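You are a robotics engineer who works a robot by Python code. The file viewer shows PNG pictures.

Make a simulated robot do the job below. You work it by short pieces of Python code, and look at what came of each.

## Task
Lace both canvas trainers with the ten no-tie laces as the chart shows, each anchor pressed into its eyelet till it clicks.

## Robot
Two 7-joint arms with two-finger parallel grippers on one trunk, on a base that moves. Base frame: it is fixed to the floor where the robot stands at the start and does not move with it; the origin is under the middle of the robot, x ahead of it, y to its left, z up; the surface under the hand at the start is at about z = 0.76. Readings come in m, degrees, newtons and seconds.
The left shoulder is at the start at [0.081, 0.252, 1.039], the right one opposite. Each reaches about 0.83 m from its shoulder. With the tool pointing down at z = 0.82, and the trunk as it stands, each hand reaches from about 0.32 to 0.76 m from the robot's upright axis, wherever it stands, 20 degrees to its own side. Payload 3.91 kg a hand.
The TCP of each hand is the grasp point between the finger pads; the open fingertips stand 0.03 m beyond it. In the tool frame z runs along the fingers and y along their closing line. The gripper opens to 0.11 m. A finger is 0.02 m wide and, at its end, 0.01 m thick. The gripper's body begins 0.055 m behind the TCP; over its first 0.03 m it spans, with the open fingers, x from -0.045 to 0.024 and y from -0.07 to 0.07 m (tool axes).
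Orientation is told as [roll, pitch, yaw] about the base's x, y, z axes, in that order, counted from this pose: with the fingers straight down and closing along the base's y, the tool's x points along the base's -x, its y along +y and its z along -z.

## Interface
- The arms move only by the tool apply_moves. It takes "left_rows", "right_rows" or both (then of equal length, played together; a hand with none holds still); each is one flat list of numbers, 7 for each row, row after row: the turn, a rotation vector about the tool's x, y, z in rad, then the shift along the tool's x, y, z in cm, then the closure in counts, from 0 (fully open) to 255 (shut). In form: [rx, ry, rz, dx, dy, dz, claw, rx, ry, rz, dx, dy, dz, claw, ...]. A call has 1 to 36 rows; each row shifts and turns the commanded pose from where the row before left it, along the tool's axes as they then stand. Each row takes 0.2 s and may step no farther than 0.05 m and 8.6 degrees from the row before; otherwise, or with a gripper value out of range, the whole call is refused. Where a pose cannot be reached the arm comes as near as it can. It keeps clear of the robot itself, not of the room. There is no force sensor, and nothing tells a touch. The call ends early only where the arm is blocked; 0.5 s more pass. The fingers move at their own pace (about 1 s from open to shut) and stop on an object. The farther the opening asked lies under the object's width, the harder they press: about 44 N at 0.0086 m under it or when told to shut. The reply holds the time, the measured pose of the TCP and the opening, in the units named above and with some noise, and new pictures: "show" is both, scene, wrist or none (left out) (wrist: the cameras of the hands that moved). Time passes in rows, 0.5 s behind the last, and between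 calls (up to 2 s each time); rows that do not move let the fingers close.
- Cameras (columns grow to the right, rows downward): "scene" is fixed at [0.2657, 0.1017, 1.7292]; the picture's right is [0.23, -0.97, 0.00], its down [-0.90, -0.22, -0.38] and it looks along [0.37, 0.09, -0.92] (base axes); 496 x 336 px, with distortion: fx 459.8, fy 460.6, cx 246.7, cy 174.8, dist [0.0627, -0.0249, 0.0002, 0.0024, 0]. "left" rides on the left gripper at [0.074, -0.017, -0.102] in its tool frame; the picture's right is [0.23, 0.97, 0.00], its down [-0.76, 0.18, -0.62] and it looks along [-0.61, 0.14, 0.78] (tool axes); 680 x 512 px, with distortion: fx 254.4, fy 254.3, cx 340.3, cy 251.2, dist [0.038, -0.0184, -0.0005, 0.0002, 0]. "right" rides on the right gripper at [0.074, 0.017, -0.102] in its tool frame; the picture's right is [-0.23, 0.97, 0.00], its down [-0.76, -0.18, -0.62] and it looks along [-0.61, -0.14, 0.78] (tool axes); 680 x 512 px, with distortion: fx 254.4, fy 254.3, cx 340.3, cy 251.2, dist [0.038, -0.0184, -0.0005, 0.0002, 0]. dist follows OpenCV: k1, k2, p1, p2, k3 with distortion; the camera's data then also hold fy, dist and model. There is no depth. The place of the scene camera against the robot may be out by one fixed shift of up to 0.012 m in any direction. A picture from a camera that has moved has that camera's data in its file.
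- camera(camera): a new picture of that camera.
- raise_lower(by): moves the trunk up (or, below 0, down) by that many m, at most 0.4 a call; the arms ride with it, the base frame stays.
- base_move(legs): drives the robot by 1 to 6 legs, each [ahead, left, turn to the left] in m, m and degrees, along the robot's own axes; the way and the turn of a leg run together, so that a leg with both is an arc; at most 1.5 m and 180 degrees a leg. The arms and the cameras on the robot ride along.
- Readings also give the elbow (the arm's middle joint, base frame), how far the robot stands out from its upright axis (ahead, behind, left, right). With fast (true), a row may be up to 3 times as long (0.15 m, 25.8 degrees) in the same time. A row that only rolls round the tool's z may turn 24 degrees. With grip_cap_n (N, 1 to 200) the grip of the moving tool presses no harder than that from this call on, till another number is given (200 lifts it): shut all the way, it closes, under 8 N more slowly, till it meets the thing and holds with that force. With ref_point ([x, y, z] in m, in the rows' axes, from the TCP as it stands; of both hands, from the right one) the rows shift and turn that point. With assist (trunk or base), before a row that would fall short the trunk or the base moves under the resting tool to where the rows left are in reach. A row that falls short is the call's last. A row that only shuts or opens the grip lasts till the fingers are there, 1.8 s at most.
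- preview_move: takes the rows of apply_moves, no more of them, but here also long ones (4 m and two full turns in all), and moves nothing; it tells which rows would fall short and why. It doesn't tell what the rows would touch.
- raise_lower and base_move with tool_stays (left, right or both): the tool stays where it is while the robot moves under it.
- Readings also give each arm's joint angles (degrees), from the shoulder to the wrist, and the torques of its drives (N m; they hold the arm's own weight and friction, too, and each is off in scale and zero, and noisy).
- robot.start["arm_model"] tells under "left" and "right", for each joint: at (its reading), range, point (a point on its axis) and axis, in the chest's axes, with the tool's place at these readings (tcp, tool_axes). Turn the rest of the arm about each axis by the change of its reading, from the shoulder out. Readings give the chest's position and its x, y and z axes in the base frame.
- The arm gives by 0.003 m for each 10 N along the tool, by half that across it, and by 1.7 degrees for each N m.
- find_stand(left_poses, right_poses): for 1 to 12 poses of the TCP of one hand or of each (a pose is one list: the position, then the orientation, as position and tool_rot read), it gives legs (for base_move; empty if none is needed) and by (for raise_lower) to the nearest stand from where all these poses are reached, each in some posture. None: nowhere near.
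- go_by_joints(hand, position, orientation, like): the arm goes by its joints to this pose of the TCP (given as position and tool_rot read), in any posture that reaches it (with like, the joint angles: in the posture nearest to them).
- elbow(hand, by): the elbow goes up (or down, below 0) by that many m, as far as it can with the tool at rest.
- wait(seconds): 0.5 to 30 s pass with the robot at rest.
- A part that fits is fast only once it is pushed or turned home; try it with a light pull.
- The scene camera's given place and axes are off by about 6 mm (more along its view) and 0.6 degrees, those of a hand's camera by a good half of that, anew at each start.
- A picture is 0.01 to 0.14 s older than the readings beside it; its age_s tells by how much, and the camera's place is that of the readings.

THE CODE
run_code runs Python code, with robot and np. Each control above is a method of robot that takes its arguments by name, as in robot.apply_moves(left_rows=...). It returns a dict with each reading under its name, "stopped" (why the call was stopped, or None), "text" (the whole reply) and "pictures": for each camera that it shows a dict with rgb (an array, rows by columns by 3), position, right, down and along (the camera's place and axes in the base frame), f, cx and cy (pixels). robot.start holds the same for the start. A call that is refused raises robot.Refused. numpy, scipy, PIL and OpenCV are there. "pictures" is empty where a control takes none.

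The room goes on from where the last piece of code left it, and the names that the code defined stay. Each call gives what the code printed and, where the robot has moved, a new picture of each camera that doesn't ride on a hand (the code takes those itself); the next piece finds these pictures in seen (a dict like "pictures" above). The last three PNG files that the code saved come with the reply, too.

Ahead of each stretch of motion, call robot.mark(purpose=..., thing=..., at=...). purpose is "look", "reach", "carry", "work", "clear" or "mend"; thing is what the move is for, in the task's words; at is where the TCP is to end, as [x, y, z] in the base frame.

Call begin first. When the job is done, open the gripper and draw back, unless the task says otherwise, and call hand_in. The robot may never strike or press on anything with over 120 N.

Request:
begin()

```text
The code runs in /workdir/runs/start0.
time_s: 0.0
left_position: [0.3717, 0.274, 1.0243]
left_tool_rot: [0.0, 0.0, -0.1]
left_width: 0.1102
left_joint angles: [16.1, 127.4, 40.2, 126.9, 128.7, -81.9, 52.9]
left_joint torques: [7.92, 6.94, 5.33, -3.96, -0.01, 0.01, -0.04]
left_elbow: [0.1689, 0.5079, 1.236]
right_position: [0.4156, -0.1171, 1.0504]
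right_tool_rot: [0.0, -0.1, -0.1]
right_width: 0.11
right_joint angles: [132.7, 28.8, -63.6, 110.5, -70.1, 115.2, -91.8]
right_joint torques: [16.03, -0.52, 7.27, 0.16, 0.22, -0.09, -0.2]
right_elbow: [0.3779, -0.3895, 1.0974]
trunk travel left (down, up): [-0.3, 0.214]
robot x, y, heading: [-0.0007, -0.0006, -0.0]
stands out: [0.472, 0.316, 0.583, 0.461]
chest position: [0.064, -0.0006, 1.05]
chest axes: [[0.8328, 0.0, -0.5536], [0.0, 1.0, 0.0], [0.5536, 0.0, 0.8328]]
at 0 s; pictures: scene
```

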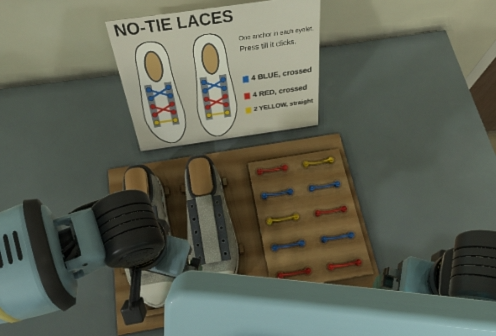

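```python
from PIL import Image
import cv2, json
print({k:v for k,v in robot.start.items() if k not in ('pictures','text')})
def sv(p,name,sc=1,box=None):
    im=Image.fromarray(p['rgb'] if isinstance(p,dict) else p)
    if box: im=im.crop(box)
    if sc!=1: im=im.resize((int(im.width*sc),int(im.height*sc)),Image.BICUBIC)
    im.save(name)
P={}
for c in ['scene','left','right']:
    r=robot.camera(camera=c)
    P[c]=r['pictures'][c]
    print({k:v for k,v in P[c].items() if k!='rgb'})
sv(P['scene'],'scene.png',3)
sv(P['left'],'l.png',2)
sv(P['right'],'r.png',2)
```

```text
{'stopped': None, 'time_s': 0.0, 'left_position': [0.3717, 0.274, 1.0243], 'left_tool_rot': [0.0, 0.0, -0.1], 'left_width': 0.1102, 'left_joint angles': [16.1, 127.4, 40.2, 126.9, 128.7, -81.9, 52.9], 'left_joint torques': [7.92, 6.94, 5.33, -3.96, -0.01, 0.01, -0.04], 'left_elbow': [0.1689, 0.5079, 1.236], 'right_position': [0.4156, -0.1171, 1.0504], 'right_tool_rot': [0.0, -0.1, -0.1], 'right_width': 0.11, 'right_joint angles': [132.7, 28.8, -63.6, 110.5, -70.1, 115.2, -91.8], 'right_joint torques': [16.03, -0.52, 7.27, 0.16, 0.22, -0.09, -0.2], 'right_elbow': [0.3779, -0.3895, 1.0974], 'trunk travel left (down, up)': [-0.3, 0.214], 'robot x, y, heading': [-0.0007, -0.0006, -0.0], 'stands out': [0.472, 0.316, 0.583, 0.461], 'chest position': [0.064, -0.0006, 1.05], 'chest axes': [[0.8328, 0.0, -0.5536], [0.0, 1.0, 0.0], [0.5536, 0.0, 0.8328]], 'arm_model': {'left': {'at': [16.1, 127.4, 40.16, 126.86, 128.67, -81.92, 52.93], 'range': [[-66.0, 170.0], [-23.0, 147.0], [-147.0, 147.0], [2.0, 144.0], [-164.0, 164.0], [-115.0, 115.0], [-172.0, 172.0]], 'point': [[0.02, 0.182, 0.0], [0.02, 0.252, 0.0], [0.0032, 0.3313, 0.0583], [-0.0183, 0.5046, 0.2153], [0.0448, 0.439, 0.263], [0.1649, 0.274, 0.3076], [0.1953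, 0.274, 0.2618]], 'axis': [[0.0, -1.0, 0.0], [0.9608, 0.0, 0.2774], [0.1685, -0.7944, -0.5835], [0.7881, 0.4641, -0.4044], [-0.5748, 0.7899, -0.2135], [-0.6644, -0.6029, -0.4417], [-0.5536, 0.0001, 0.8328]], 'slides': [False, False, False, False, False, False, False], 'tcp': [0.2701, 0.274, 0.1494], 'tool_axes': [[-0.8328, -0.0001, -0.5536], [0.0, 1.0, -0.0001], [0.5536, -0.0001, -0.8328]]}, 'right': {'at': [132.72, 28.79, -63.64, 110.55, -70.1, 115.16, -91.79], 'range': [[-66.0, 170.0], [-23.0, 147.0], [-147.0, 147.0], [2.0, 144.0], [-164.0, 164.0], [-115.0, 115.0], [-172.0, 172.0]], 'point': [[0.02, -0.182, 0.0], [0.02, -0.252, 0.0], [0.0843, -0.3001, 0.0594], [0.2347, -0.3887, 0.2164], [0.2322, -0.3051, 0.2761], [0.1881, -0.1162, 0.3536], [0.2185, -0.1162, 0.3078]], 'axis': [[0.0, -1.0, 0.0], [0.6784, 0.0, -0.7347], [0.6438, -0.4817, 0.5946], [-0.765, -0.3892, 0.5131], [-0.2112, 0.9043, 0.371], [-0.8325, 0.0325, -0.5531], [0.5535, 0.0007, -0.8329]], 'slides': [False, False, False, False, False, False, False], 'tcp': [0.2933, -0.1161, 0.1954], 'tool_axes': [[-0.8329, 0.0013, -0.5535], [0.0006, 1.0, 0.0013], [0.5535, 0.0007, -0.8329]]}}}
{'position': array([0.2657, 0.1017, 1.7292]), 'right': array([ 0.2343, -0.9722,  0.    ]), 'down': array([-0.8975, -0.2163, -0.3844]), 'along': array([ 0.3737,  0.0901, -0.9232]), 'f': 459.8, 'cx': 246.7, 'cy': 174.8, 'fy': 460.6, 'dist': array([ 0.0627, -0.0249,  0.0002,  0.0024,  0.    ]), 'model': 'radial', 'age_s': 0.107}
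{'position': array([0.2969, 0.2561, 1.1277]), 'right': array([-0.2277,  0.9737,  0.    ]), 'down': array([0.7611, 0.178 , 0.6236]), 'along': array([ 0.6072,  0.1421, -0.7817]), 'f': 254.4, 'cx': 340.3, 'cy': 251.2, 'fy': 254.3, 'dist': array([ 0.038 , -0.0184, -0.0005,  0.0002,  0.    ]), 'model': 'radial', 'age_s': 0.032}
{'position': array([ 0.343 , -0.0989,  1.1518]), 'right': array([ 2.282e-01,  9.736e-01, -5.000e-04]), 'down': array([ 0.7623, -0.1784,  0.6222]), 'along': array([ 0.6057, -0.1424, -0.7829]), 'f': 254.4, 'cx': 340.3, 'cy': 251.2, 'fy': 254.3, 'dist': array([ 0.038 , -0.0184, -0.0005,  0.0002,  0.    ]), 'model': 'radial', 'age_s': 0.032}
at 0 s; pictures: scene.png, l.png, r.png
```

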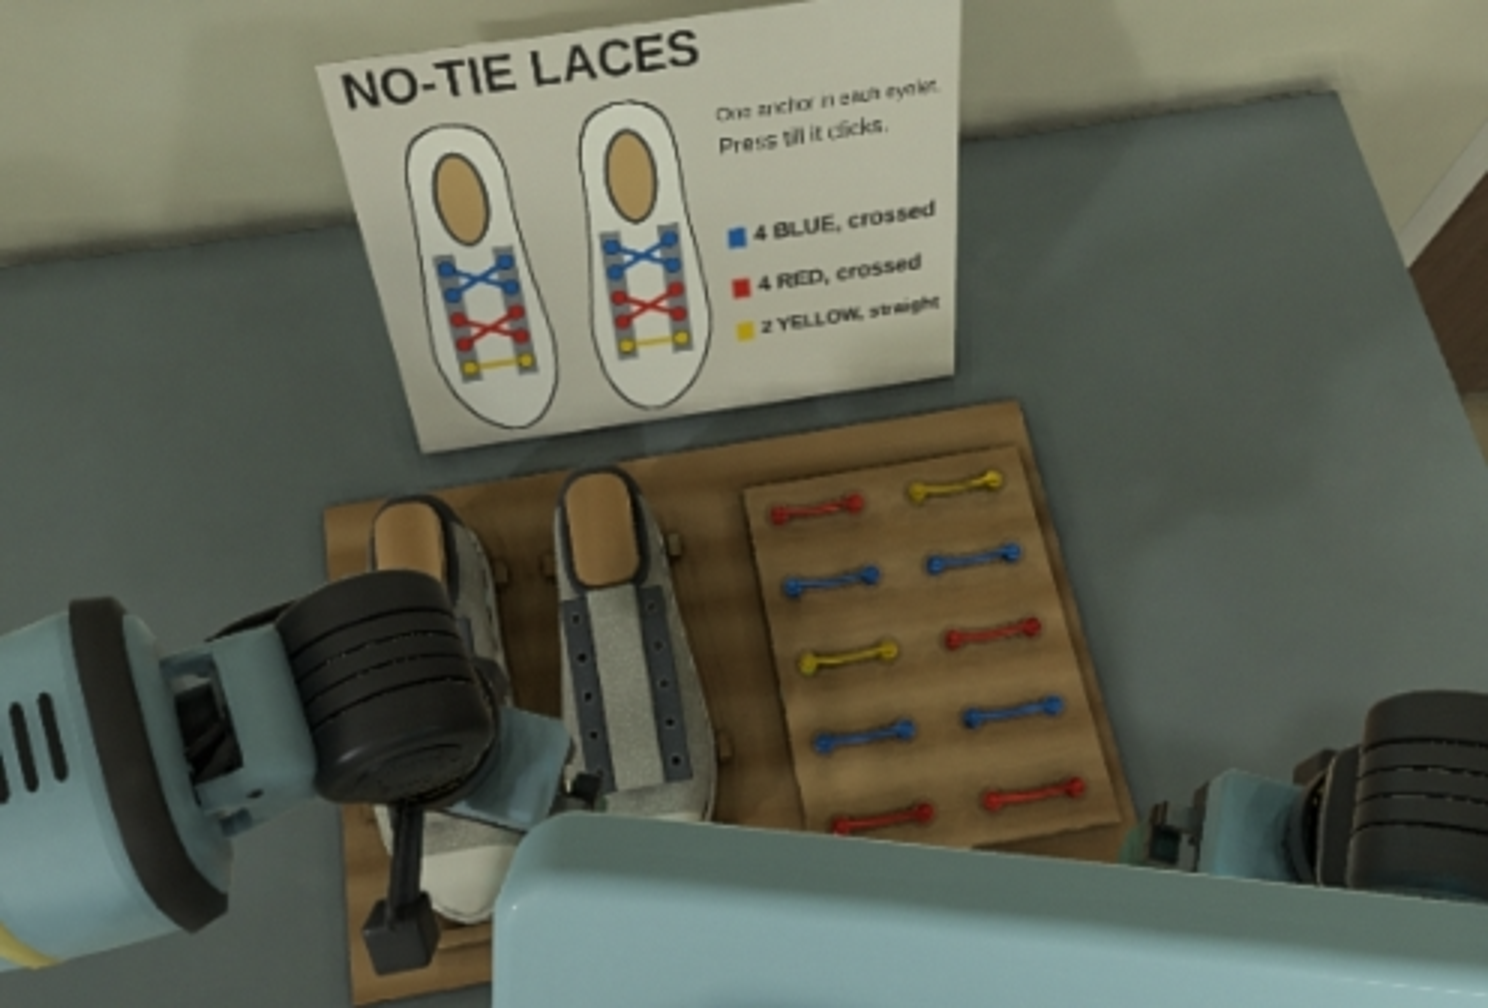

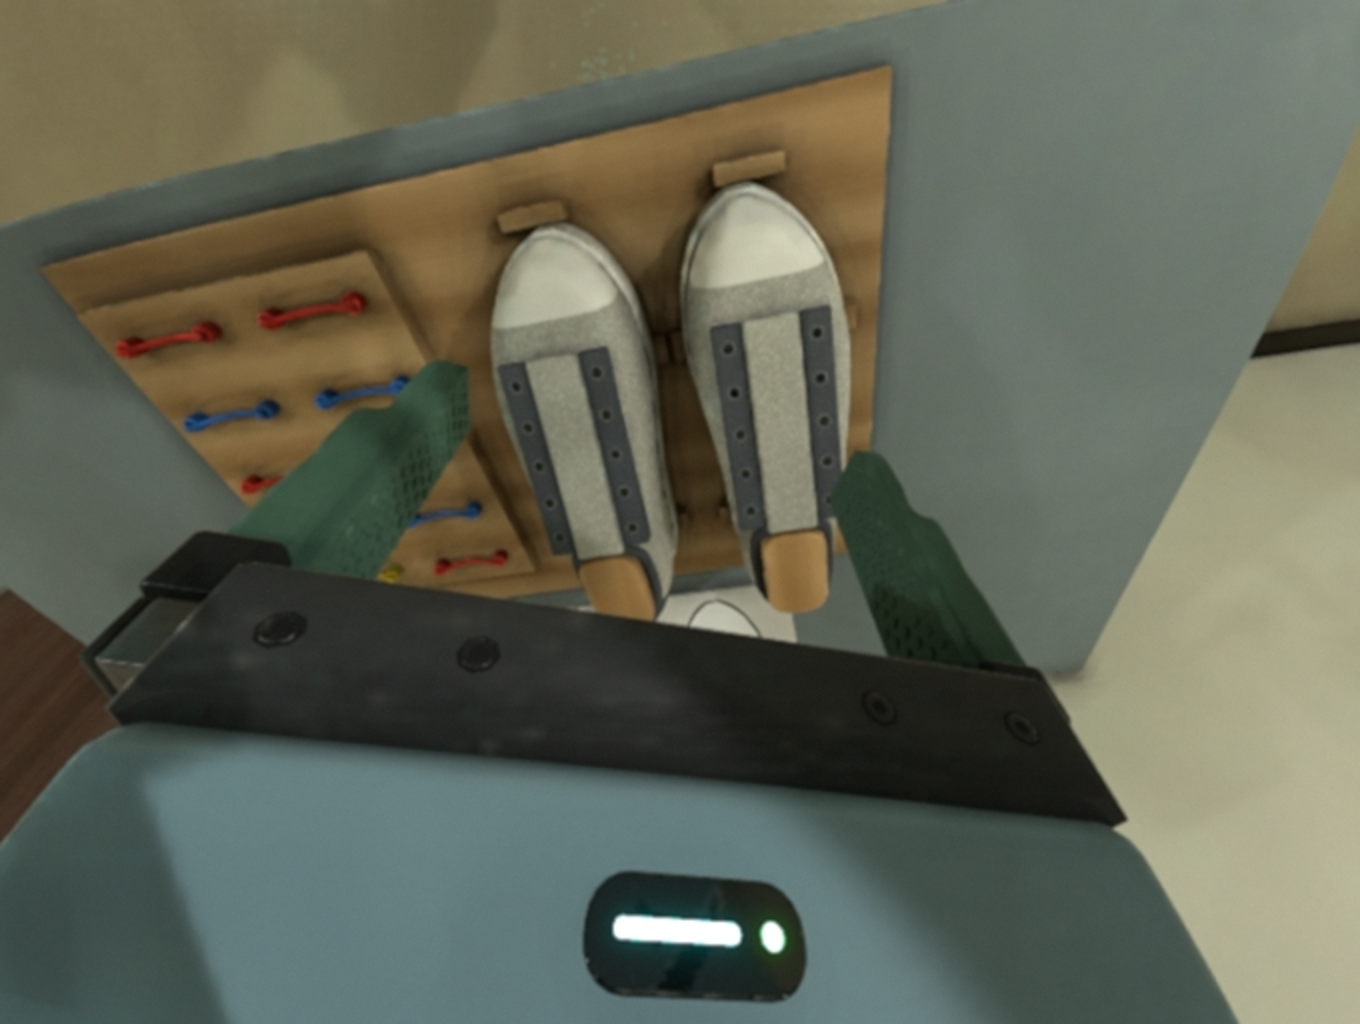

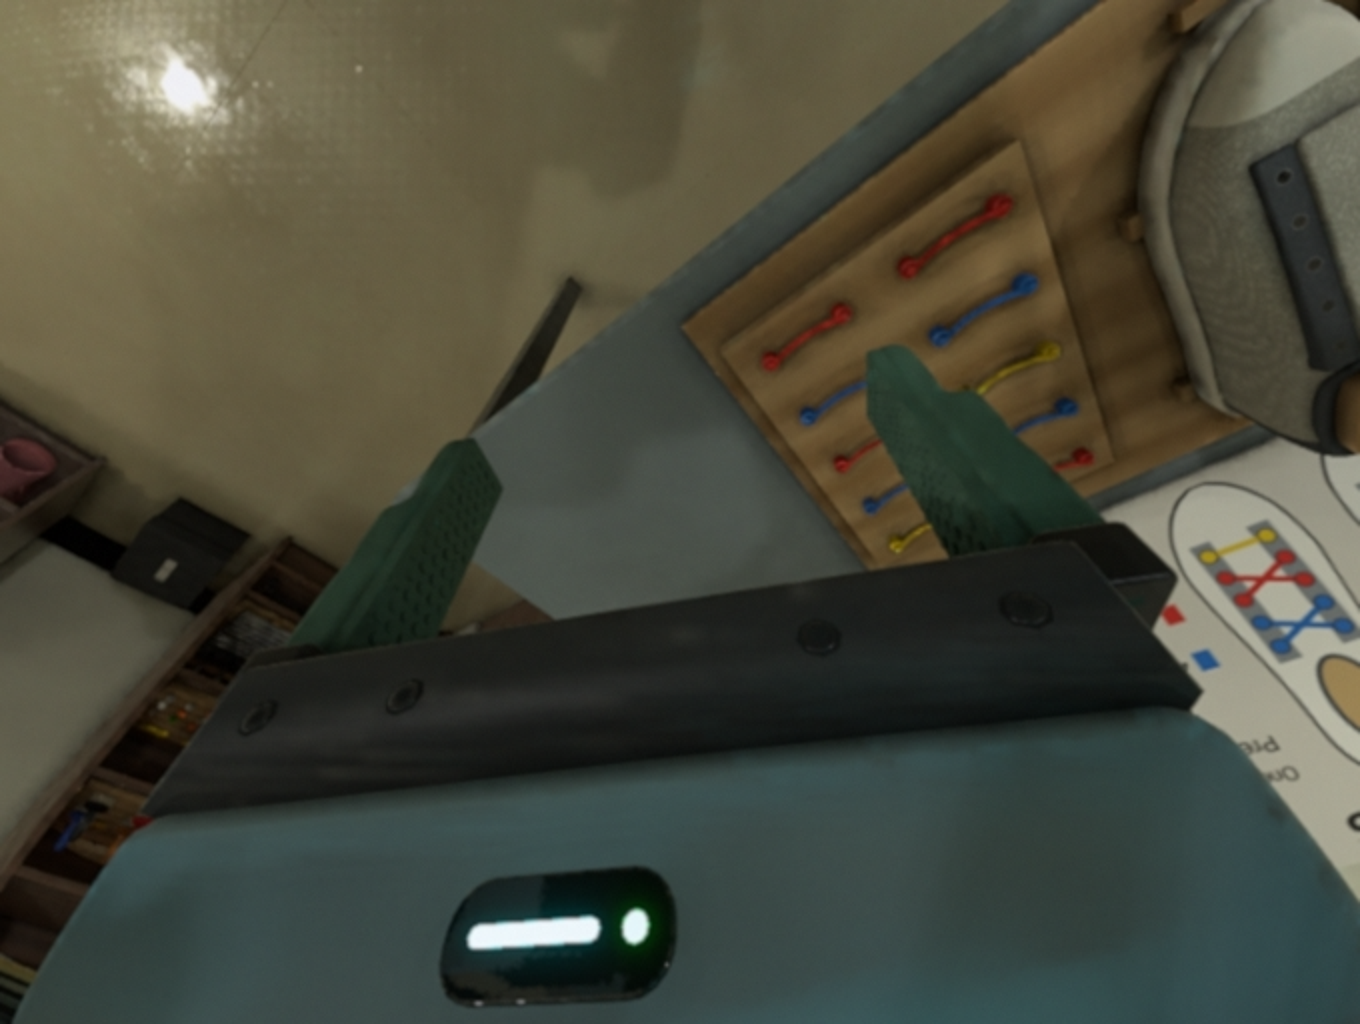

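```python
sv(P['scene'],'a.png',7,(170,130,390,300))
sv(P['left'],'b.png',5,(230,80,450,320))
sv(P['right'],'c.png',6,(350,60,580,290))
```

```text
at 0 s; pictures: a.png, b.png, c.png
```

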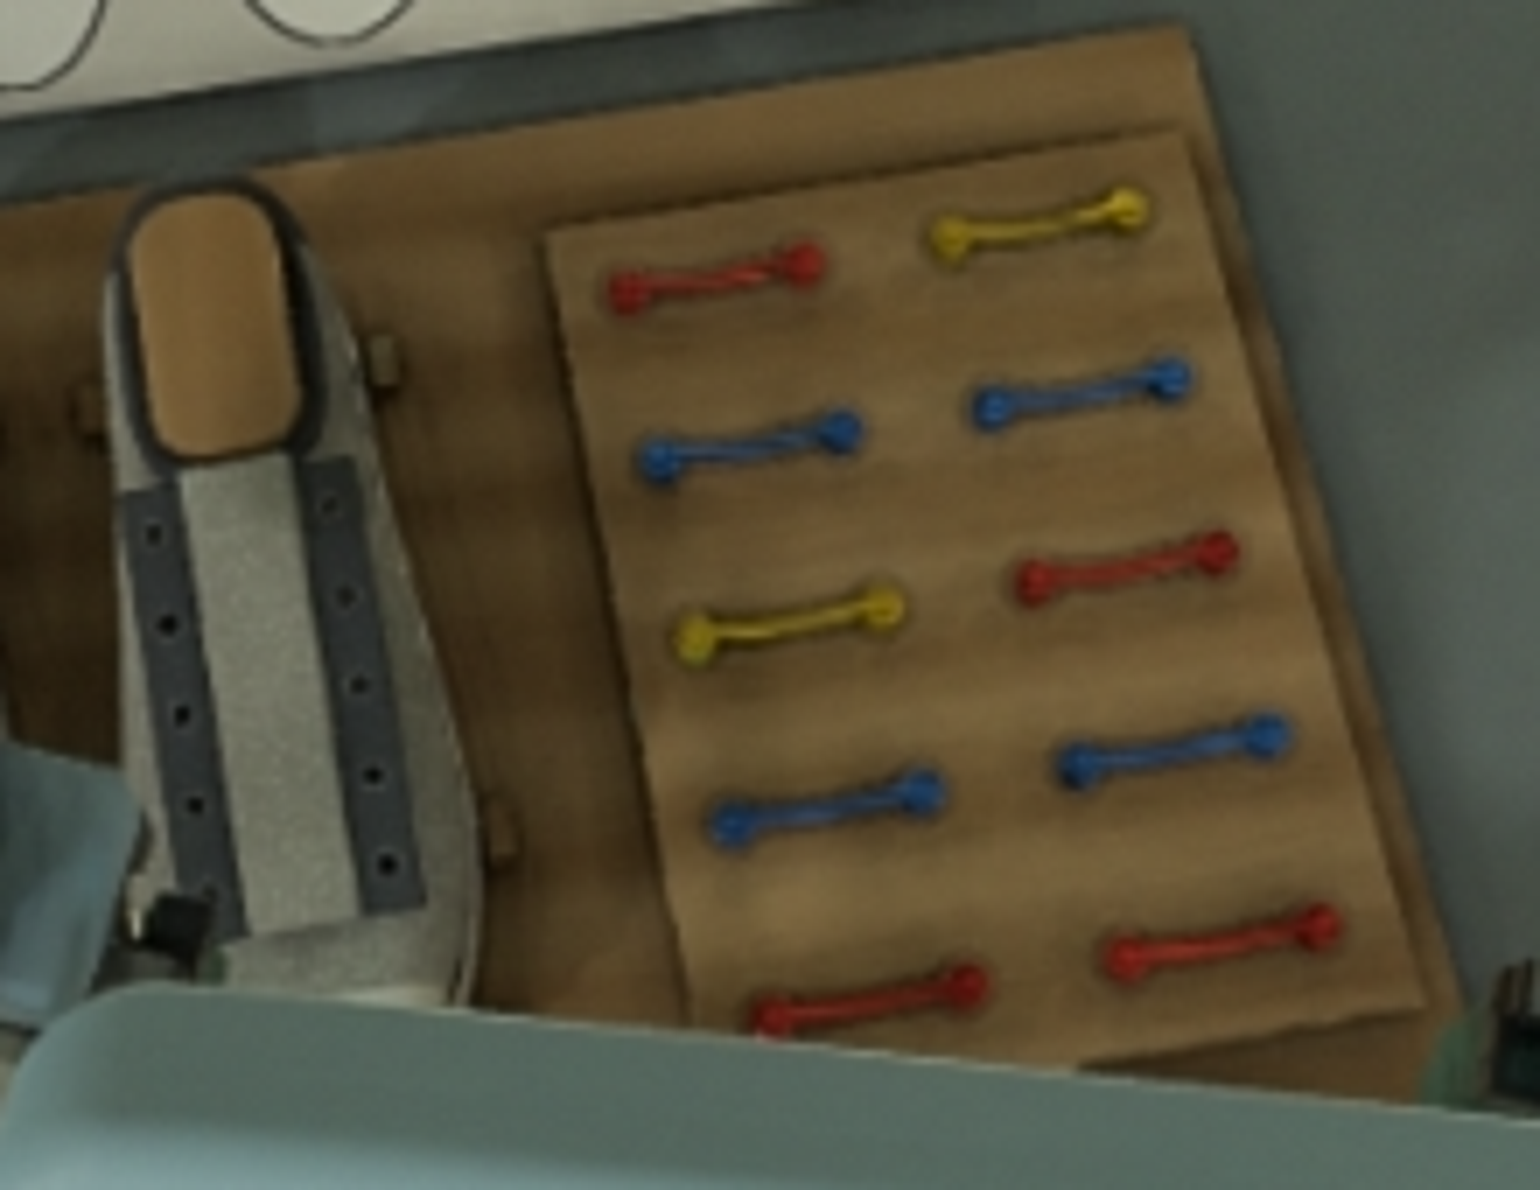

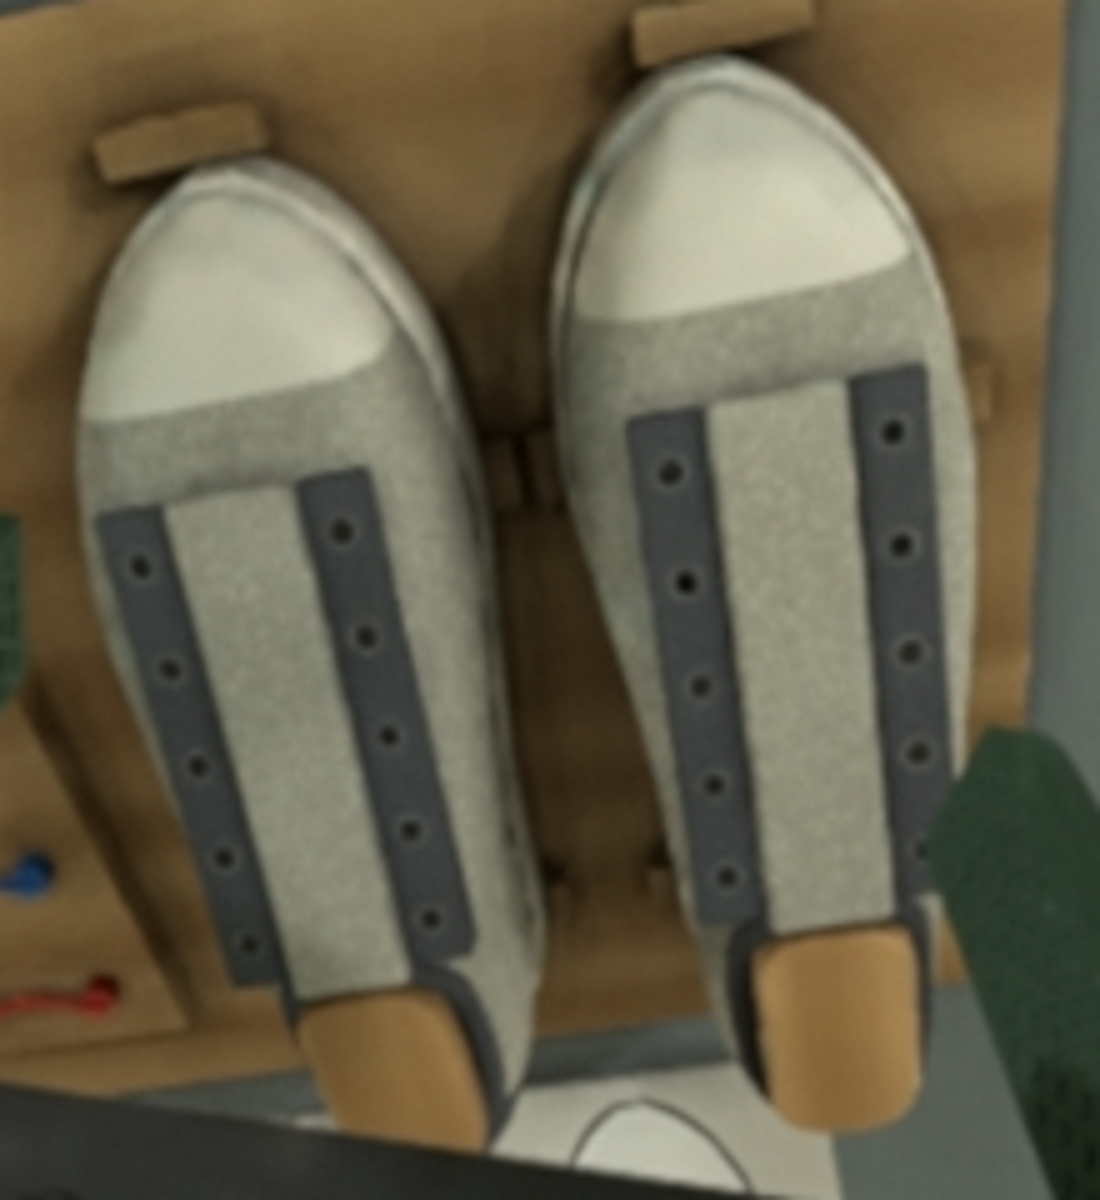

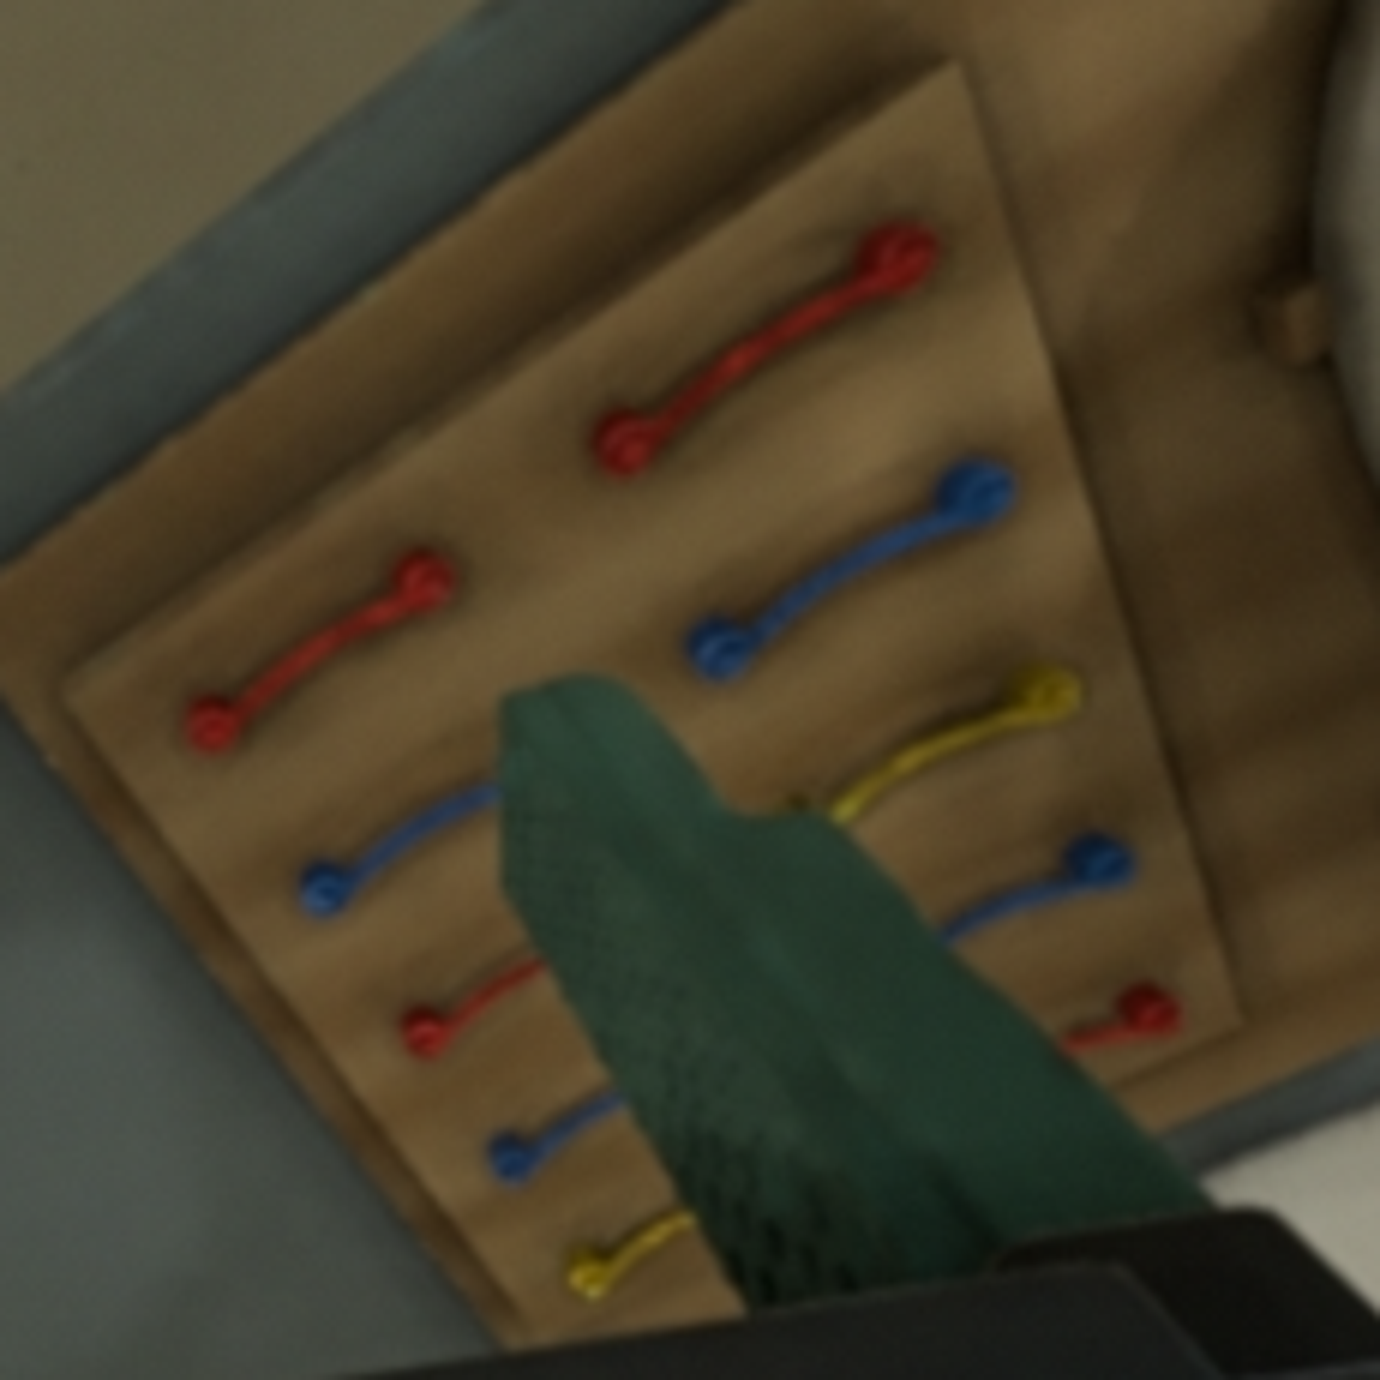

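```python
from scipy.spatial.transform import Rotation as Rot
from scipy.optimize import least_squares
def Kof(p): return np.array([[p['f'],0,p['cx']],[0,p['fy'],p['cy']],[0,0,1.]])
def Rof(p):
    M=np.array([p['right'],p['down'],p['along']],float)
    u,s,vt=np.linalg.svd(M); return u@vt
def proj(p,X):
    X=np.atleast_2d(np.array(X,float)); c=(X-p['position'])@Rof(p).T
    x=c[:,0]/c[:,2]; y=c[:,1]/c[:,2]; k1,k2,p1,p2,k3=p['dist']; r2=x*x+y*y
    d=1+k1*r2+k2*r2*r2+k3*r2**3
    xd=x*d+2*p1*x*y+p2*(r2+2*x*x); yd=y*d+p1*(r2+2*y*y)+2*p2*x*y
    return np.c_[p['f']*xd+p['cx'],p['fy']*yd+p['cy']]
def ray(p,uv):
    n=cv2.undistortPointsIter(np.array([[uv]],float),Kof(p),np.array(p['dist'],float),None,None,(3,50,1e-9))[0,0]
    d=Rof(p).T@np.array([n[0],n[1],1.]); return np.array(p['position'],float),d/np.linalg.norm(d)
def onz(p,uv,z):
    o,d=ray(p,uv); return o+d*(z-o[2])/d[2]
def tri(obs):
    A=np.zeros((3,3));b=np.zeros(3)
    for p,uv in obs:
        o,d=ray(p,uv);M=np.eye(3)-np.outer(d,d);A+=M;b+=M@o
    X=np.linalg.solve(A,b)
    return X,[np.round(proj(p,X)[0]-uv,1) for p,uv in obs]
def un(box,sc): return lambda x,y:np.array([box[0]+(x+.5)/sc-.5,box[1]+(y+.5)/sc-.5])
A=un((170,130),7);B=un((230,80),5);C=un((350,60),6);F2=un((0,0),2)
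np.set_printoptions(precision=4,suppress=True,linewidth=160)
# eyelets right shoe; index 0 = toe; side R = -y
sR=[A(387,863),A(373,774),A(359,684),A(345,595),A(330,505)]
sL=[A(208,893),A(194,805),A(181,714),A(167,624),A(153,533)]
lR=[B(141,567),B(170,669),B(198,766),B(224,858),B(249,944)]
lL=[B(342,531),B(366,636),B(389,735),B(410,829),B(430,918)]
rR=[F2(1284,177),F2(1300,221),F2(1315,264),F2(1329,305)]
for i in range(5):
    print('R',i,*tri([(P['scene'],sR[i]),(P['left'],lR[i])]))
    if i<4: print('  R lr',i,*tri([(P['right'],rR[i]),(P['left'],lR[i])]))
    print('L',i,*tri([(P['scene'],sL[i]),(P['left'],lL[i])]))
# anchors
sa={'a0L':A(775,1018),'a0R':A(966,985),'b0L':A(1127,958),'b0R':A(1319,925),'a1L':A(733,825),'a1R':A(922,791),'b1L':A(1079,766),'b1R':A(1267,734),
'a2L':A(694,640),'a2R':A(881,607),'b2L':A(1036,582),'b2R':A(1218,551),'a3L':A(660,462),'a3R':A(840,431),'b3L':A(992,408),'b3R':A(1170,378),'a4L':A(628,292),'a4R':A(803,263),'b4L':A(950,237),'b4R':A(1126,207)}
ra={'a0L':C(902,256),'a0R':C(624,442),'b0L':C(426,577),'b0R':C(211,724),'a1L':C(980,490),'a1R':C(718,648),'b1R':C(324,888),'a2L':C(1048,693),'b2R':C(424,1034),'a3L':C(1102,860),'b3R':C(511,1160),'a4L':C(1150,1008),'b4R':C(590,1276)}
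for k in ra: print(k,*tri([(P['scene'],sa[k]),(P['right'],ra[k])]))
sv(P['left'],'b.png',6,(20,110,280,310))
```

```text
R 0 [0.4545 0.1907 0.8419] [array([0.2, 0.3]), array([0.3, 0.4])]
  R lr 0 [0.4476 0.1912 0.8466] [array([0.6, 3.3]), array([-0.1, -2.9])]
L 0 [0.435  0.2369 0.84  ] [array([0.3, 0.4]), array([0.5, 0.6])]
R 1 [0.4763 0.2002 0.8497] [array([0.1, 0.2]), array([0.2, 0.3])]
  R lr 1 [0.4688 0.2008 0.8549] [array([0.8, 3.1]), array([-0. , -2.7])]
L 1 [0.4564 0.2464 0.8488] [array([0.2, 0.2]), array([0.3, 0.3])]
R 2 [0.4985 0.2098 0.8573] [array([0.1, 0.1]), array([0.1, 0.1])]
  R lr 2 [0.4902 0.2104 0.863 ] [array([1. , 2.9]), array([ 0. , -2.6])]
L 2 [0.479  0.2561 0.8557] [array([0.1, 0.1]), array([0.2, 0.1])]
R 3 [0.5204 0.2193 0.8654] [array([0., 0.]), array([0., 0.])]
  R lr 3 [0.5114 0.2199 0.8712] [array([1.1, 2.7]), array([ 0. , -2.5])]
L 3 [0.501  0.2656 0.864 ] [array([0.1, 0.1]), array([0.1, 0.1])]
R 4 [0.5428 0.2291 0.8728] [array([0.1, 0. ]), array([0.1, 0.1])]
L 4 [0.5235 0.2754 0.8715] [array([0.1, 0.1]), array([0.1, 0.1])]
a0L [0.444  0.0768 0.7934] [array([-0.7,  1.9]), array([-0.7,  3.9])]
a0R [0.4679 0.0252 0.789 ] [array([-0.8,  1.6]), array([-0.6,  2.9])]
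b0L [ 0.487  -0.0182  0.7892] [array([-0.9,  1.4]), array([-0.7,  2.5])]
b0R [ 0.5115 -0.071   0.7858] [array([-1. ,  0.9]), array([-0.8,  1.8])]
a1L [0.4965 0.1008 0.7917] [array([-1. ,  1.8]), array([-1.1,  3.4])]
a1R [0.5211 0.0488 0.7883] [array([-1.1,  1.5]), array([-1. ,  2.7])]
b1R [ 0.5645 -0.0475  0.7862] [array([-1.2,  0.9]), array([-1. ,  1.7])]
a2L [0.5494 0.1245 0.7922] [array([-1. ,  1.5]), array([-1.2,  2.7])]
b2R [ 0.6171 -0.024   0.7885] [array([-1.3,  0.8]), array([-1.1,  1.6])]
a3L [0.6025 0.1478 0.7907] [array([-1.4,  1.7]), array([-1.6,  2.9])]
b3R [ 0.6696 -0.0004  0.7893] [array([-1.3,  0.8]), array([-1.2,  1.5])]
a4L [0.6555 0.1707 0.7905] [array([-1.6,  1.7]), array([-1.8,  2.9])]
b4R [0.7233 0.0231 0.791 ] [array([-1.5,  0.8]), array([-1.3,  1.5])]
at 0 s; pictures: b.png
```

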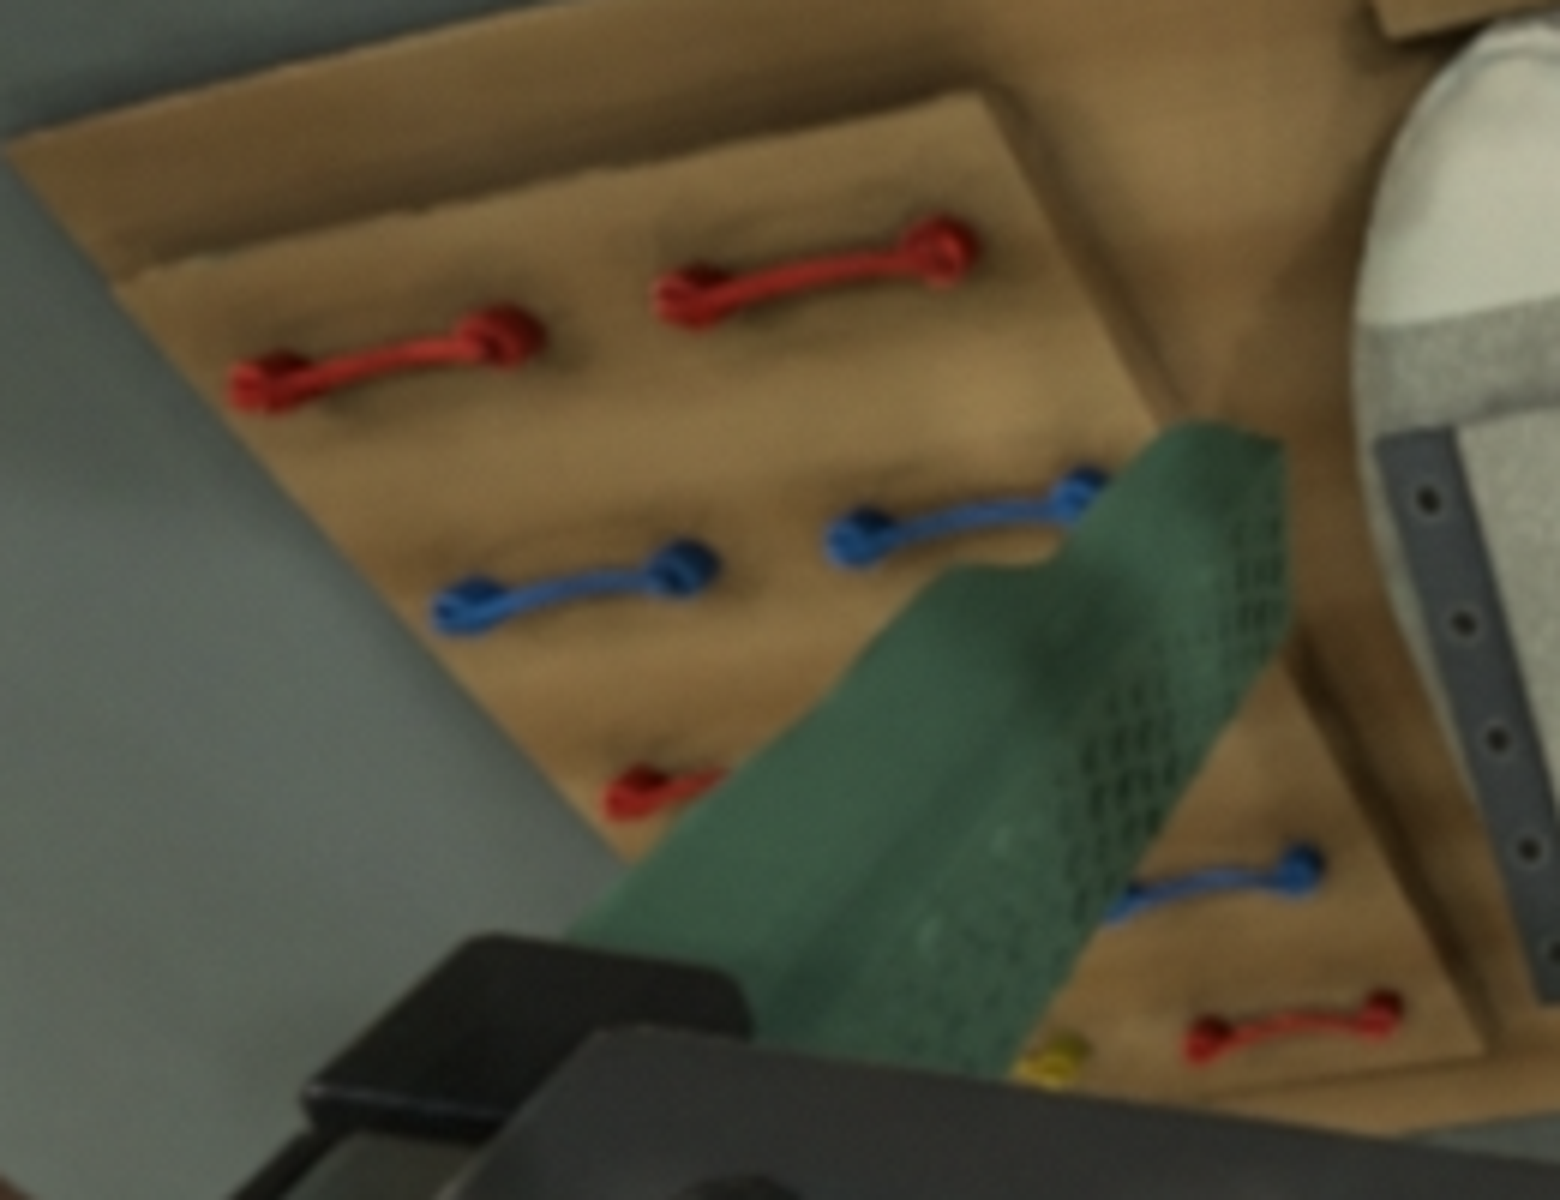

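```python
R0=np.diag([-1.,1,-1])
def rpy2R(rpy): return Rot.from_euler('xyz',rpy,degrees=True).as_matrix()@R0
def R2rpy(R): return Rot.from_matrix(R@R0).as_euler('xyz',degrees=True)
for uv in [F2(0,228),F2(470,112),F2(940,5)]: print('table edge',onz(P['left'],uv,0.76))
for uv in [F2(42,268),F2(891,67)]: print('board',onz(P['left'],uv,0.772))
for uv in [B(670,472),B(892,431),B(727,877)]: print('left shoe',onz(P['left'],uv,0.841 if uv[1]<200 else 0.872))
S3=un((0,0),3)
print('chart base',onz(P['scene'],S3(422,452),0.76),onz(P['scene'],S3(953,375),0.76))
th=np.radians(23.5); U=np.array([np.cos(th),np.sin(th),0]); V=np.array([-np.sin(th),np.cos(th),0]); Z=np.array([0,0,1.])
def handR(out,n,tilt):
    # out: horizontal-ish direction to the outside (camera side); n: anchor axis (up); tilt: lean outward
    n=n/np.linalg.norm(n); out=out-n*(out@n); out/=np.linalg.norm(out); t=np.radians(tilt)
    z=-(n*np.cos(t)+out*np.sin(t)); x=out*np.cos(t)-n*np.sin(t); return np.c_[x,np.cross(z,x),z]
def pose6(tip,R): return list(map(float,tip-0.03*R[:,2]))+list(map(float,R2rpy(R)))
nS=Z*np.cos(np.radians(18))-U*np.sin(np.radians(18)); US=U*np.cos(np.radians(18))+Z*np.sin(np.radians(18))
def pair(c,d,n,sep,tilt):
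    return (c+d*sep/2,handR(d,n,tilt)),(c-d*sep/2,handR(-d,n,tilt))
tests=[]
for u,v in [(0.44,-0.24),(0.67,-0.24),(0.44,-0.135),(0.67,-0.135)]: tests.append(pair(U*u+V*v+Z*0.785,V,Z,0.057,25))
for u,v,z,a in [(0.505,0.02,0.85,26.6),(0.505,0.02,0.85,-26.6),(0.577,0.13,0.873,26.6),(0.577,0.13,0.873,-26.6)]:
    a=np.radians(a); tests.append(pair(U*u+V*v+Z*z,V*np.cos(a)+US*np.sin(a),nS,0.056,25))
r=robot.find_stand(left_poses=[pose6(*t[0]) for t in tests],right_poses=[pose6(*t[1]) for t in tests]); print(r['text'])
```

```text
table edge [ 0.4618 -0.1578  0.76  ]
table edge [0.3339 0.1419 0.76  ]
table edge [0.234  0.3778 0.76  ]
board [ 0.4781 -0.1277  0.772 ]
board [0.2631 0.3613 0.772 ]
left shoe [0.4022 0.3084 0.841 ]
left shoe [0.3818 0.3546 0.841 ]
left shoe [0.4914 0.3479 0.872 ]
chart base [0.6599 0.4517 0.76  ] [0.8231 0.0629 0.76  ]
legs: [[0.3, 0.0, 0.0], [0.0, 0.0, 30.0]]
by: 0.2
at 0 s; pictures: scene
```

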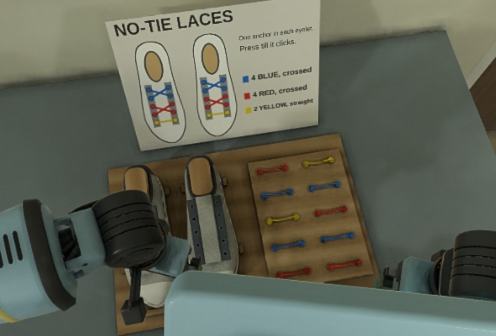

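```python
AM=robot.start['arm_model']
def rod(a,t):
    K=np.array([[0,-a[2],a[1]],[a[2],0,-a[0]],[-a[1],a[0],0]]); return np.eye(3)+np.sin(t)*K+(1-np.cos(t))*K@K
MD={h:dict(at=np.array(AM[h]['at']),rng=np.array(AM[h]['range']),pt=np.array(AM[h]['point']),ax=np.array([np.array(a)/np.linalg.norm(a) for a in AM[h]['axis']]),tcp=np.array(AM[h]['tcp']),R=np.array(AM[h]['tool_axes']).T) for h in AM}
def fk(h,q,full=False):
    m=MD[h];R=np.eye(3);t=np.zeros(3);ps=[];axs=[]
    for i in range(7):
        ps.append(R@m['pt'][i]+t);axs.append(R@m['ax'][i])
        Ri=rod(m['ax'][i],np.radians(q[i]-m['at'][i]));ti=m['pt'][i]-Ri@m['pt'][i]
        t=R@ti+t;R=R@Ri
    if full: return R@m['tcp']+t,R@m['R'],np.array(ps),np.array(axs)
    return R@m['tcp']+t,R@m['R']
def ik(h,p,Rt,q0,it=80,marg=3):
    q=np.array(q0,float);lo=MD[h]['rng'][:,0]+marg;hi=MD[h]['rng'][:,1]-marg;q=np.clip(q,lo,hi)
    for k in range(it):
        x,R,ps,ax=fk(h,q,True)
        e=np.r_[p-x,0.2*Rot.from_matrix(Rt@R.T).as_rotvec()]
        if np.linalg.norm(e)<2e-4: break
        J=np.r_[np.cross(ax,x-ps).T,0.2*ax.T]
        w=np.ones(7)
        for _ in range(3):
            Jw=J*w; dq=np.degrees(Jw.T@np.linalg.solve(Jw@Jw.T+1e-4*np.eye(6),e))
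            bad=((q<=lo+1e-6)&(dq<0))|((q>=hi-1e-6)&(dq>0))
            if not bad.any():break
            w[bad]=0
        dq*=min(1,15/max(1e-9,abs(dq).max())); q=np.clip(q+dq,lo,hi)
    return q,np.linalg.norm(e)
st=robot.start
Cp=np.array(st['chest position']);CR=np.array(st['chest axes']).T
for h in AM:
    x,R=fk(h,st[h+'_joint angles']);print(Cp+CR@x,R2rpy(CR@R))
rng=np.random.default_rng(0)
def sols(h,tip,R,Cp,CR,n=25):
    p=CR.T@(tip-0.03*R[:,2]-Cp);Rc=CR.T@R;out=[]
    for k in range(n):
        q,e=ik(h,p,Rc,rng.uniform(MD[h]['rng'][:,0],MD[h]['rng'][:,1]))
        if e<1e-3: out.append(q)
    return out
def margin(h,q): return np.minimum(q-MD[h]['rng'][:,0],MD[h]['rng'][:,1]-q).min()
for yaw,fw in [(0,0),(23.5,0),(23.5,0.1)]:
    Rz=Rot.from_euler('z',yaw,degrees=True).as_matrix()
    print('stand',yaw,fw)
    for t in tests:
        s=''
        for h,(tip,R) in zip(['left','right'],t):
            S=sols(h,tip,R,Rz@(Cp+[fw,0,0]),Rz@CR,12)
            s+=' %s %d '%(h,len(S))+(str(np.round(max(S,key=lambda q:margin(h,q)))) if S else '')
        print(s)
```

```text
[0.3714 0.2731 1.0249] [-0.0291 -0.0016 -0.0754]
[ 0.4166 -0.1169  1.0505] [ 0.0554  0.0295 -0.109 ]
stand 0 0
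 left 2 [ 100.   24.  -73.  110. -114.   79. -166.] right 3 [105.  32. -73.  94.  95. -83. -54.]
 left 4 [ 126.   17. -107.   57.  -65.   56.  146.] right 0 
 left 5 [ 126.   43. -103.  126.   76.  -56.   20.] right 3 [ 143.   14. -125.   97.  -48.   43.  123.]
 left 6 [  91.   26.  -41.   76. -114.   90.  146.] right 0 
 left 5 [131.  72. -95. 129.  91. -67. -39.] right 6 [ 98.  -2. -69. 101.  49. -82.   0.]
 left 0  right 2 [120.  -8. -82.  73.  91. -76. -64.]
 left 7 [ 14. 109.  15. 115. 114. -57. -72.] right 0 
 left 6 [-49.  85.  84. 137.  73. -59.   3.] right 0 
stand 23.5 0
 left 2 [107.  -6. -82.  83.  74. -73.  -3.] right 8 [118.  73. -94. 118. -77.  66. 131.]
 left 0  right 5 [ 125.   35. -106.   52.  126.  -73.  -80.]
 left 4 [ 89.   6. -62. 102.  62. -92.  -9.] right 6 [ 85.  52. -54. 122.  85. -83. -29.]
 left 0  right 6 [ 125.   27. -105.   57.  122.  -68.  -68.]
 left 5 [ 96.  25. -52. 106.  74. -97. -51.] right 4 [111.  30. -80. 124.  54. -77.  27.]
 left 6 [ 81.  25. -47. 128.  44. -98.   4.] right 1 [123.  27. -87. 103.  90. -70. -44.]
 left 4 [111.  39. -64.  92. -90.  87. 110.] right 1 [  83.  -10.  -41.   96. -158.  101.  169.]
 left 9 [-41. 128.  73. 118.  77. -49.   5.] right 3 [128.   4. -89.  70.  97. -70. -55.]
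stand 23.5 0.1
 left 9 [ 97.  -8. -78. 101.  60. -84.  11.] right 10 [  4. 104.  11. 138. -77.  50. 134.]
 left 5 [116. -16. -88.  44.  95. -66. -33.] right 6 [ 84.  43. -37.  87.  82. -97. -59.]
 left 2 [109.  11. -88. 120.  70. -72.  18.] right 0 
 left 4 [104.   3. -69.  70.  77. -79. -29.] right 5 [105.  42. -71.  91. -86.  78. 135.]
 left 3 [-54. 142.  91. 127. -93.  68. 150.] right 0 
 left 0  right 3 [ 144.   28. -108.  124.  -87.   52.  155.]
 left 6 [124.  53. -83. 116. -82.  74. 123.] right 1 [101.   6. -69. 115.  44. -95.  26.]
 left 7 [ 148.   59. -115.  139. -112.   51. -159.] right 2 [  97.   -1.  -52.   95.   60. -103.  -43.]
at 0 s; pictures: none, as the robot has not moved
```

```python
for c in ['left','right']:
    for uv in [(0,0),(170,0),(340,0),(510,0),(679,0)]:
        X=onz(P[c],uv,0.0); X2=onz(P[c],uv,0.3);print(c,uv,X[:2],X2[:2])
print('leg',onz(P['right'],F2(575,283),0))
def virt(t,yaw,fw,lf):
    Rz=Rot.from_euler('z',yaw,degrees=True).as_matrix()
    return pose6(Rz.T@t[0]-[fw,lf,0],Rz.T@t[1])
for fw,lf in [(0,0),(0.05,-0.05),(0.1,-0.05),(0.1,-0.1)]:
    r=robot.find_stand(left_poses=[virt(t[0],23.5,fw,lf) for t in tests],right_poses=[virt(t[1],23.5,fw,lf) for t in tests]); print(fw,lf,r.get('legs'),r.get('by'))
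```

```text
left (0, 0) [ 0.4006 -0.8687] [ 0.373  -0.5695]
left (170, 0) [ 0.3124 -0.2897] [ 0.3083 -0.1445]
left (340, 0) [0.1919 0.2305] [0.2198 0.2373]
left (510, 0) [0.0696 0.7499] [0.1301 0.6185]
left (679, 0) [-0.1034  1.3014] [0.0031 1.0233]
right (0, 0) [-0.0747 -1.1763] [ 0.0341 -0.8957]
right (170, 0) [ 0.1074 -0.6058] [ 0.1688 -0.4737]
right (340, 0) [ 0.233  -0.0749] [ 0.2617 -0.0811]
right (510, 0) [0.3567 0.4559] [0.3531 0.3114]
right (679, 0) [0.4484 1.0388] [0.421  0.7425]
leg [ 0.5971 -0.3923  0.    ]
0 0 [[0.225, -0.075, 0.0]] 0.2
0.05 -0.05 [[0.225, 0.0, 0.0]] 0.2
0.1 -0.05 [[0.15, -0.075, 0.0]] 0.2
0.1 -0.1 [[0.15, 0.0, 0.0]] 0.2
at 0 s; pictures: scene
```

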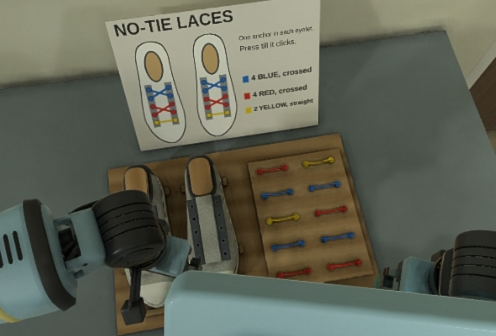

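```python
def state(r): return {h:(np.array(r[h+'_position']),rpy2R(r[h+'_tool_rot'])) for h in ['left','right']}
CMD=state(robot.start); CL={'left':0,'right':0}
def relrow(a,b,claw):
    return list(Rot.from_matrix(a[1].T@b[1]).as_rotvec())+list(100*a[1].T@(b[0]-a[0]))+[claw]
def tcp_of(t): return (t[0]-0.03*t[1][:,2],t[1])
def rowsof(start,poses,claw=0):
    out=[];a=start
    for b in poses: out+=relrow(a,b,claw);a=b
    return [float(x) for x in out]
Y=np.array([0,1.,0]);X_=np.array([1.,0,0])
for tilt in [15,20,25,30]:
    L,Rr=pair(np.array([0.5,0.0,0.85]),Y,Z,0.05,tilt)
    L=tcp_of(L);Rr=tcp_of(Rr)
    Lp=[CMD['left'],CMD['left'],(L[0]+[0,0.1,0.05],L[1]),(L[0]+[0,0.05,0],L[1]),L]
    Rp=[(CMD['right'][0]+[0,-0.05,0],rpy2R([0,0,-90])),(CMD['right'][0]+[0.05,-0.05,-0.05],rpy2R([0,0,-180])),(Rr[0]+[0,-0.1,0.05],Rr[1]),(Rr[0]+[0,-0.05,0],Rr[1]),Rr]
    r=robot.preview_move(left_rows=rowsof(CMD['left'],Lp,200),right_rows=rowsof(CMD['right'],Rp,200)); print(tilt,r['text'])
```

```text
15 left hand would fall short: row 5 (row 5: joint 2 at its end (1 is at the shoulder); short by 0.047 m and 0.0 degrees; another posture of the arm reaches the last pose; with assist the robot looks for a place from which the rows are in reach)
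20 left hand would fall short: row 5 (row 5: joint 2 at its end (1 is at the shoulder); short by 0.028 m and 0.0 degrees; another posture of the arm reaches the last pose; with assist the robot looks for a place from which the rows are in reach)
25 left hand would fall short: row 5 (row 5: joint 2 at its end (1 is at the shoulder); short by 0.01 m and 0.0 degrees; another posture of the arm reaches the last pose; with assist the robot looks for a place from which the rows are in reach)
30 every row is in reach
at 0 s; pictures: scene
```

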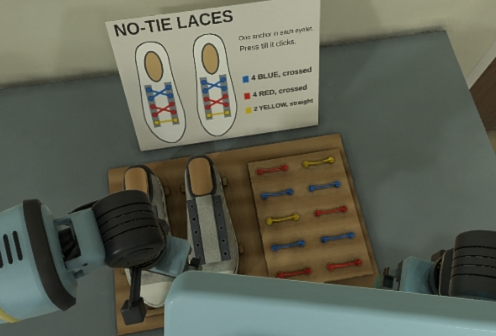

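```python
for tilt,sep,yc in [(30,0.03,0.02),(30,0.0,0.02),(30,-0.03,0.04),(20,0.05,0.04),(15,0.05,0.06),(10,0.05,0.08),(0,0.05,0.1)]:
    L,Rr=pair(np.array([0.5,yc,0.85]),Y,Z,sep,tilt)
    L=tcp_of(L);Rr=tcp_of(Rr)
    Lp=[CMD['left'],CMD['left'],(L[0]+[0,0.1,0.05],L[1]),(L[0]+[0,0.05,0],L[1]),L]
    Rp=[(CMD['right'][0]+[0,-0.05,0],rpy2R([0,0,-90])),(CMD['right'][0]+[0.05,-0.05,-0.05],rpy2R([0,0,-180])),(Rr[0]+[0,-0.1,0.05],Rr[1]),(Rr[0]+[0,-0.05,0],Rr[1]),Rr]
    r=robot.preview_move(left_rows=rowsof(CMD['left'],Lp,200),right_rows=rowsof(CMD['right'],Rp,200)); print(tilt,sep,r['text'])
print(r.keys())
```

```text
30 0.03 every row is in reach
30 0.0 every row is in reach
30 -0.03 every row is in reach
20 0.05 every row is in reach
15 0.05 every row is in reach
10 0.05 every row is in reach
0 0.05 left hand would fall short: row 5 (row 5: the arm would meet the other arm; short by 0.017 m and 0.0 degrees; another posture of the arm reaches the last pose; with assist the robot looks for a place from which the rows are in reach)
right hand would fall short: row 5 (row 5: the arm would meet the other arm; short by 0.012 m and 0.0 degrees; another posture of the arm reaches the last pose; with assist the robot looks for a place from which the rows are in reach)
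dict_keys(['stopped', 'text', 'left hand would fall short', 'right hand would fall short', 'pictures'])
at 0 s; pictures: scene
```

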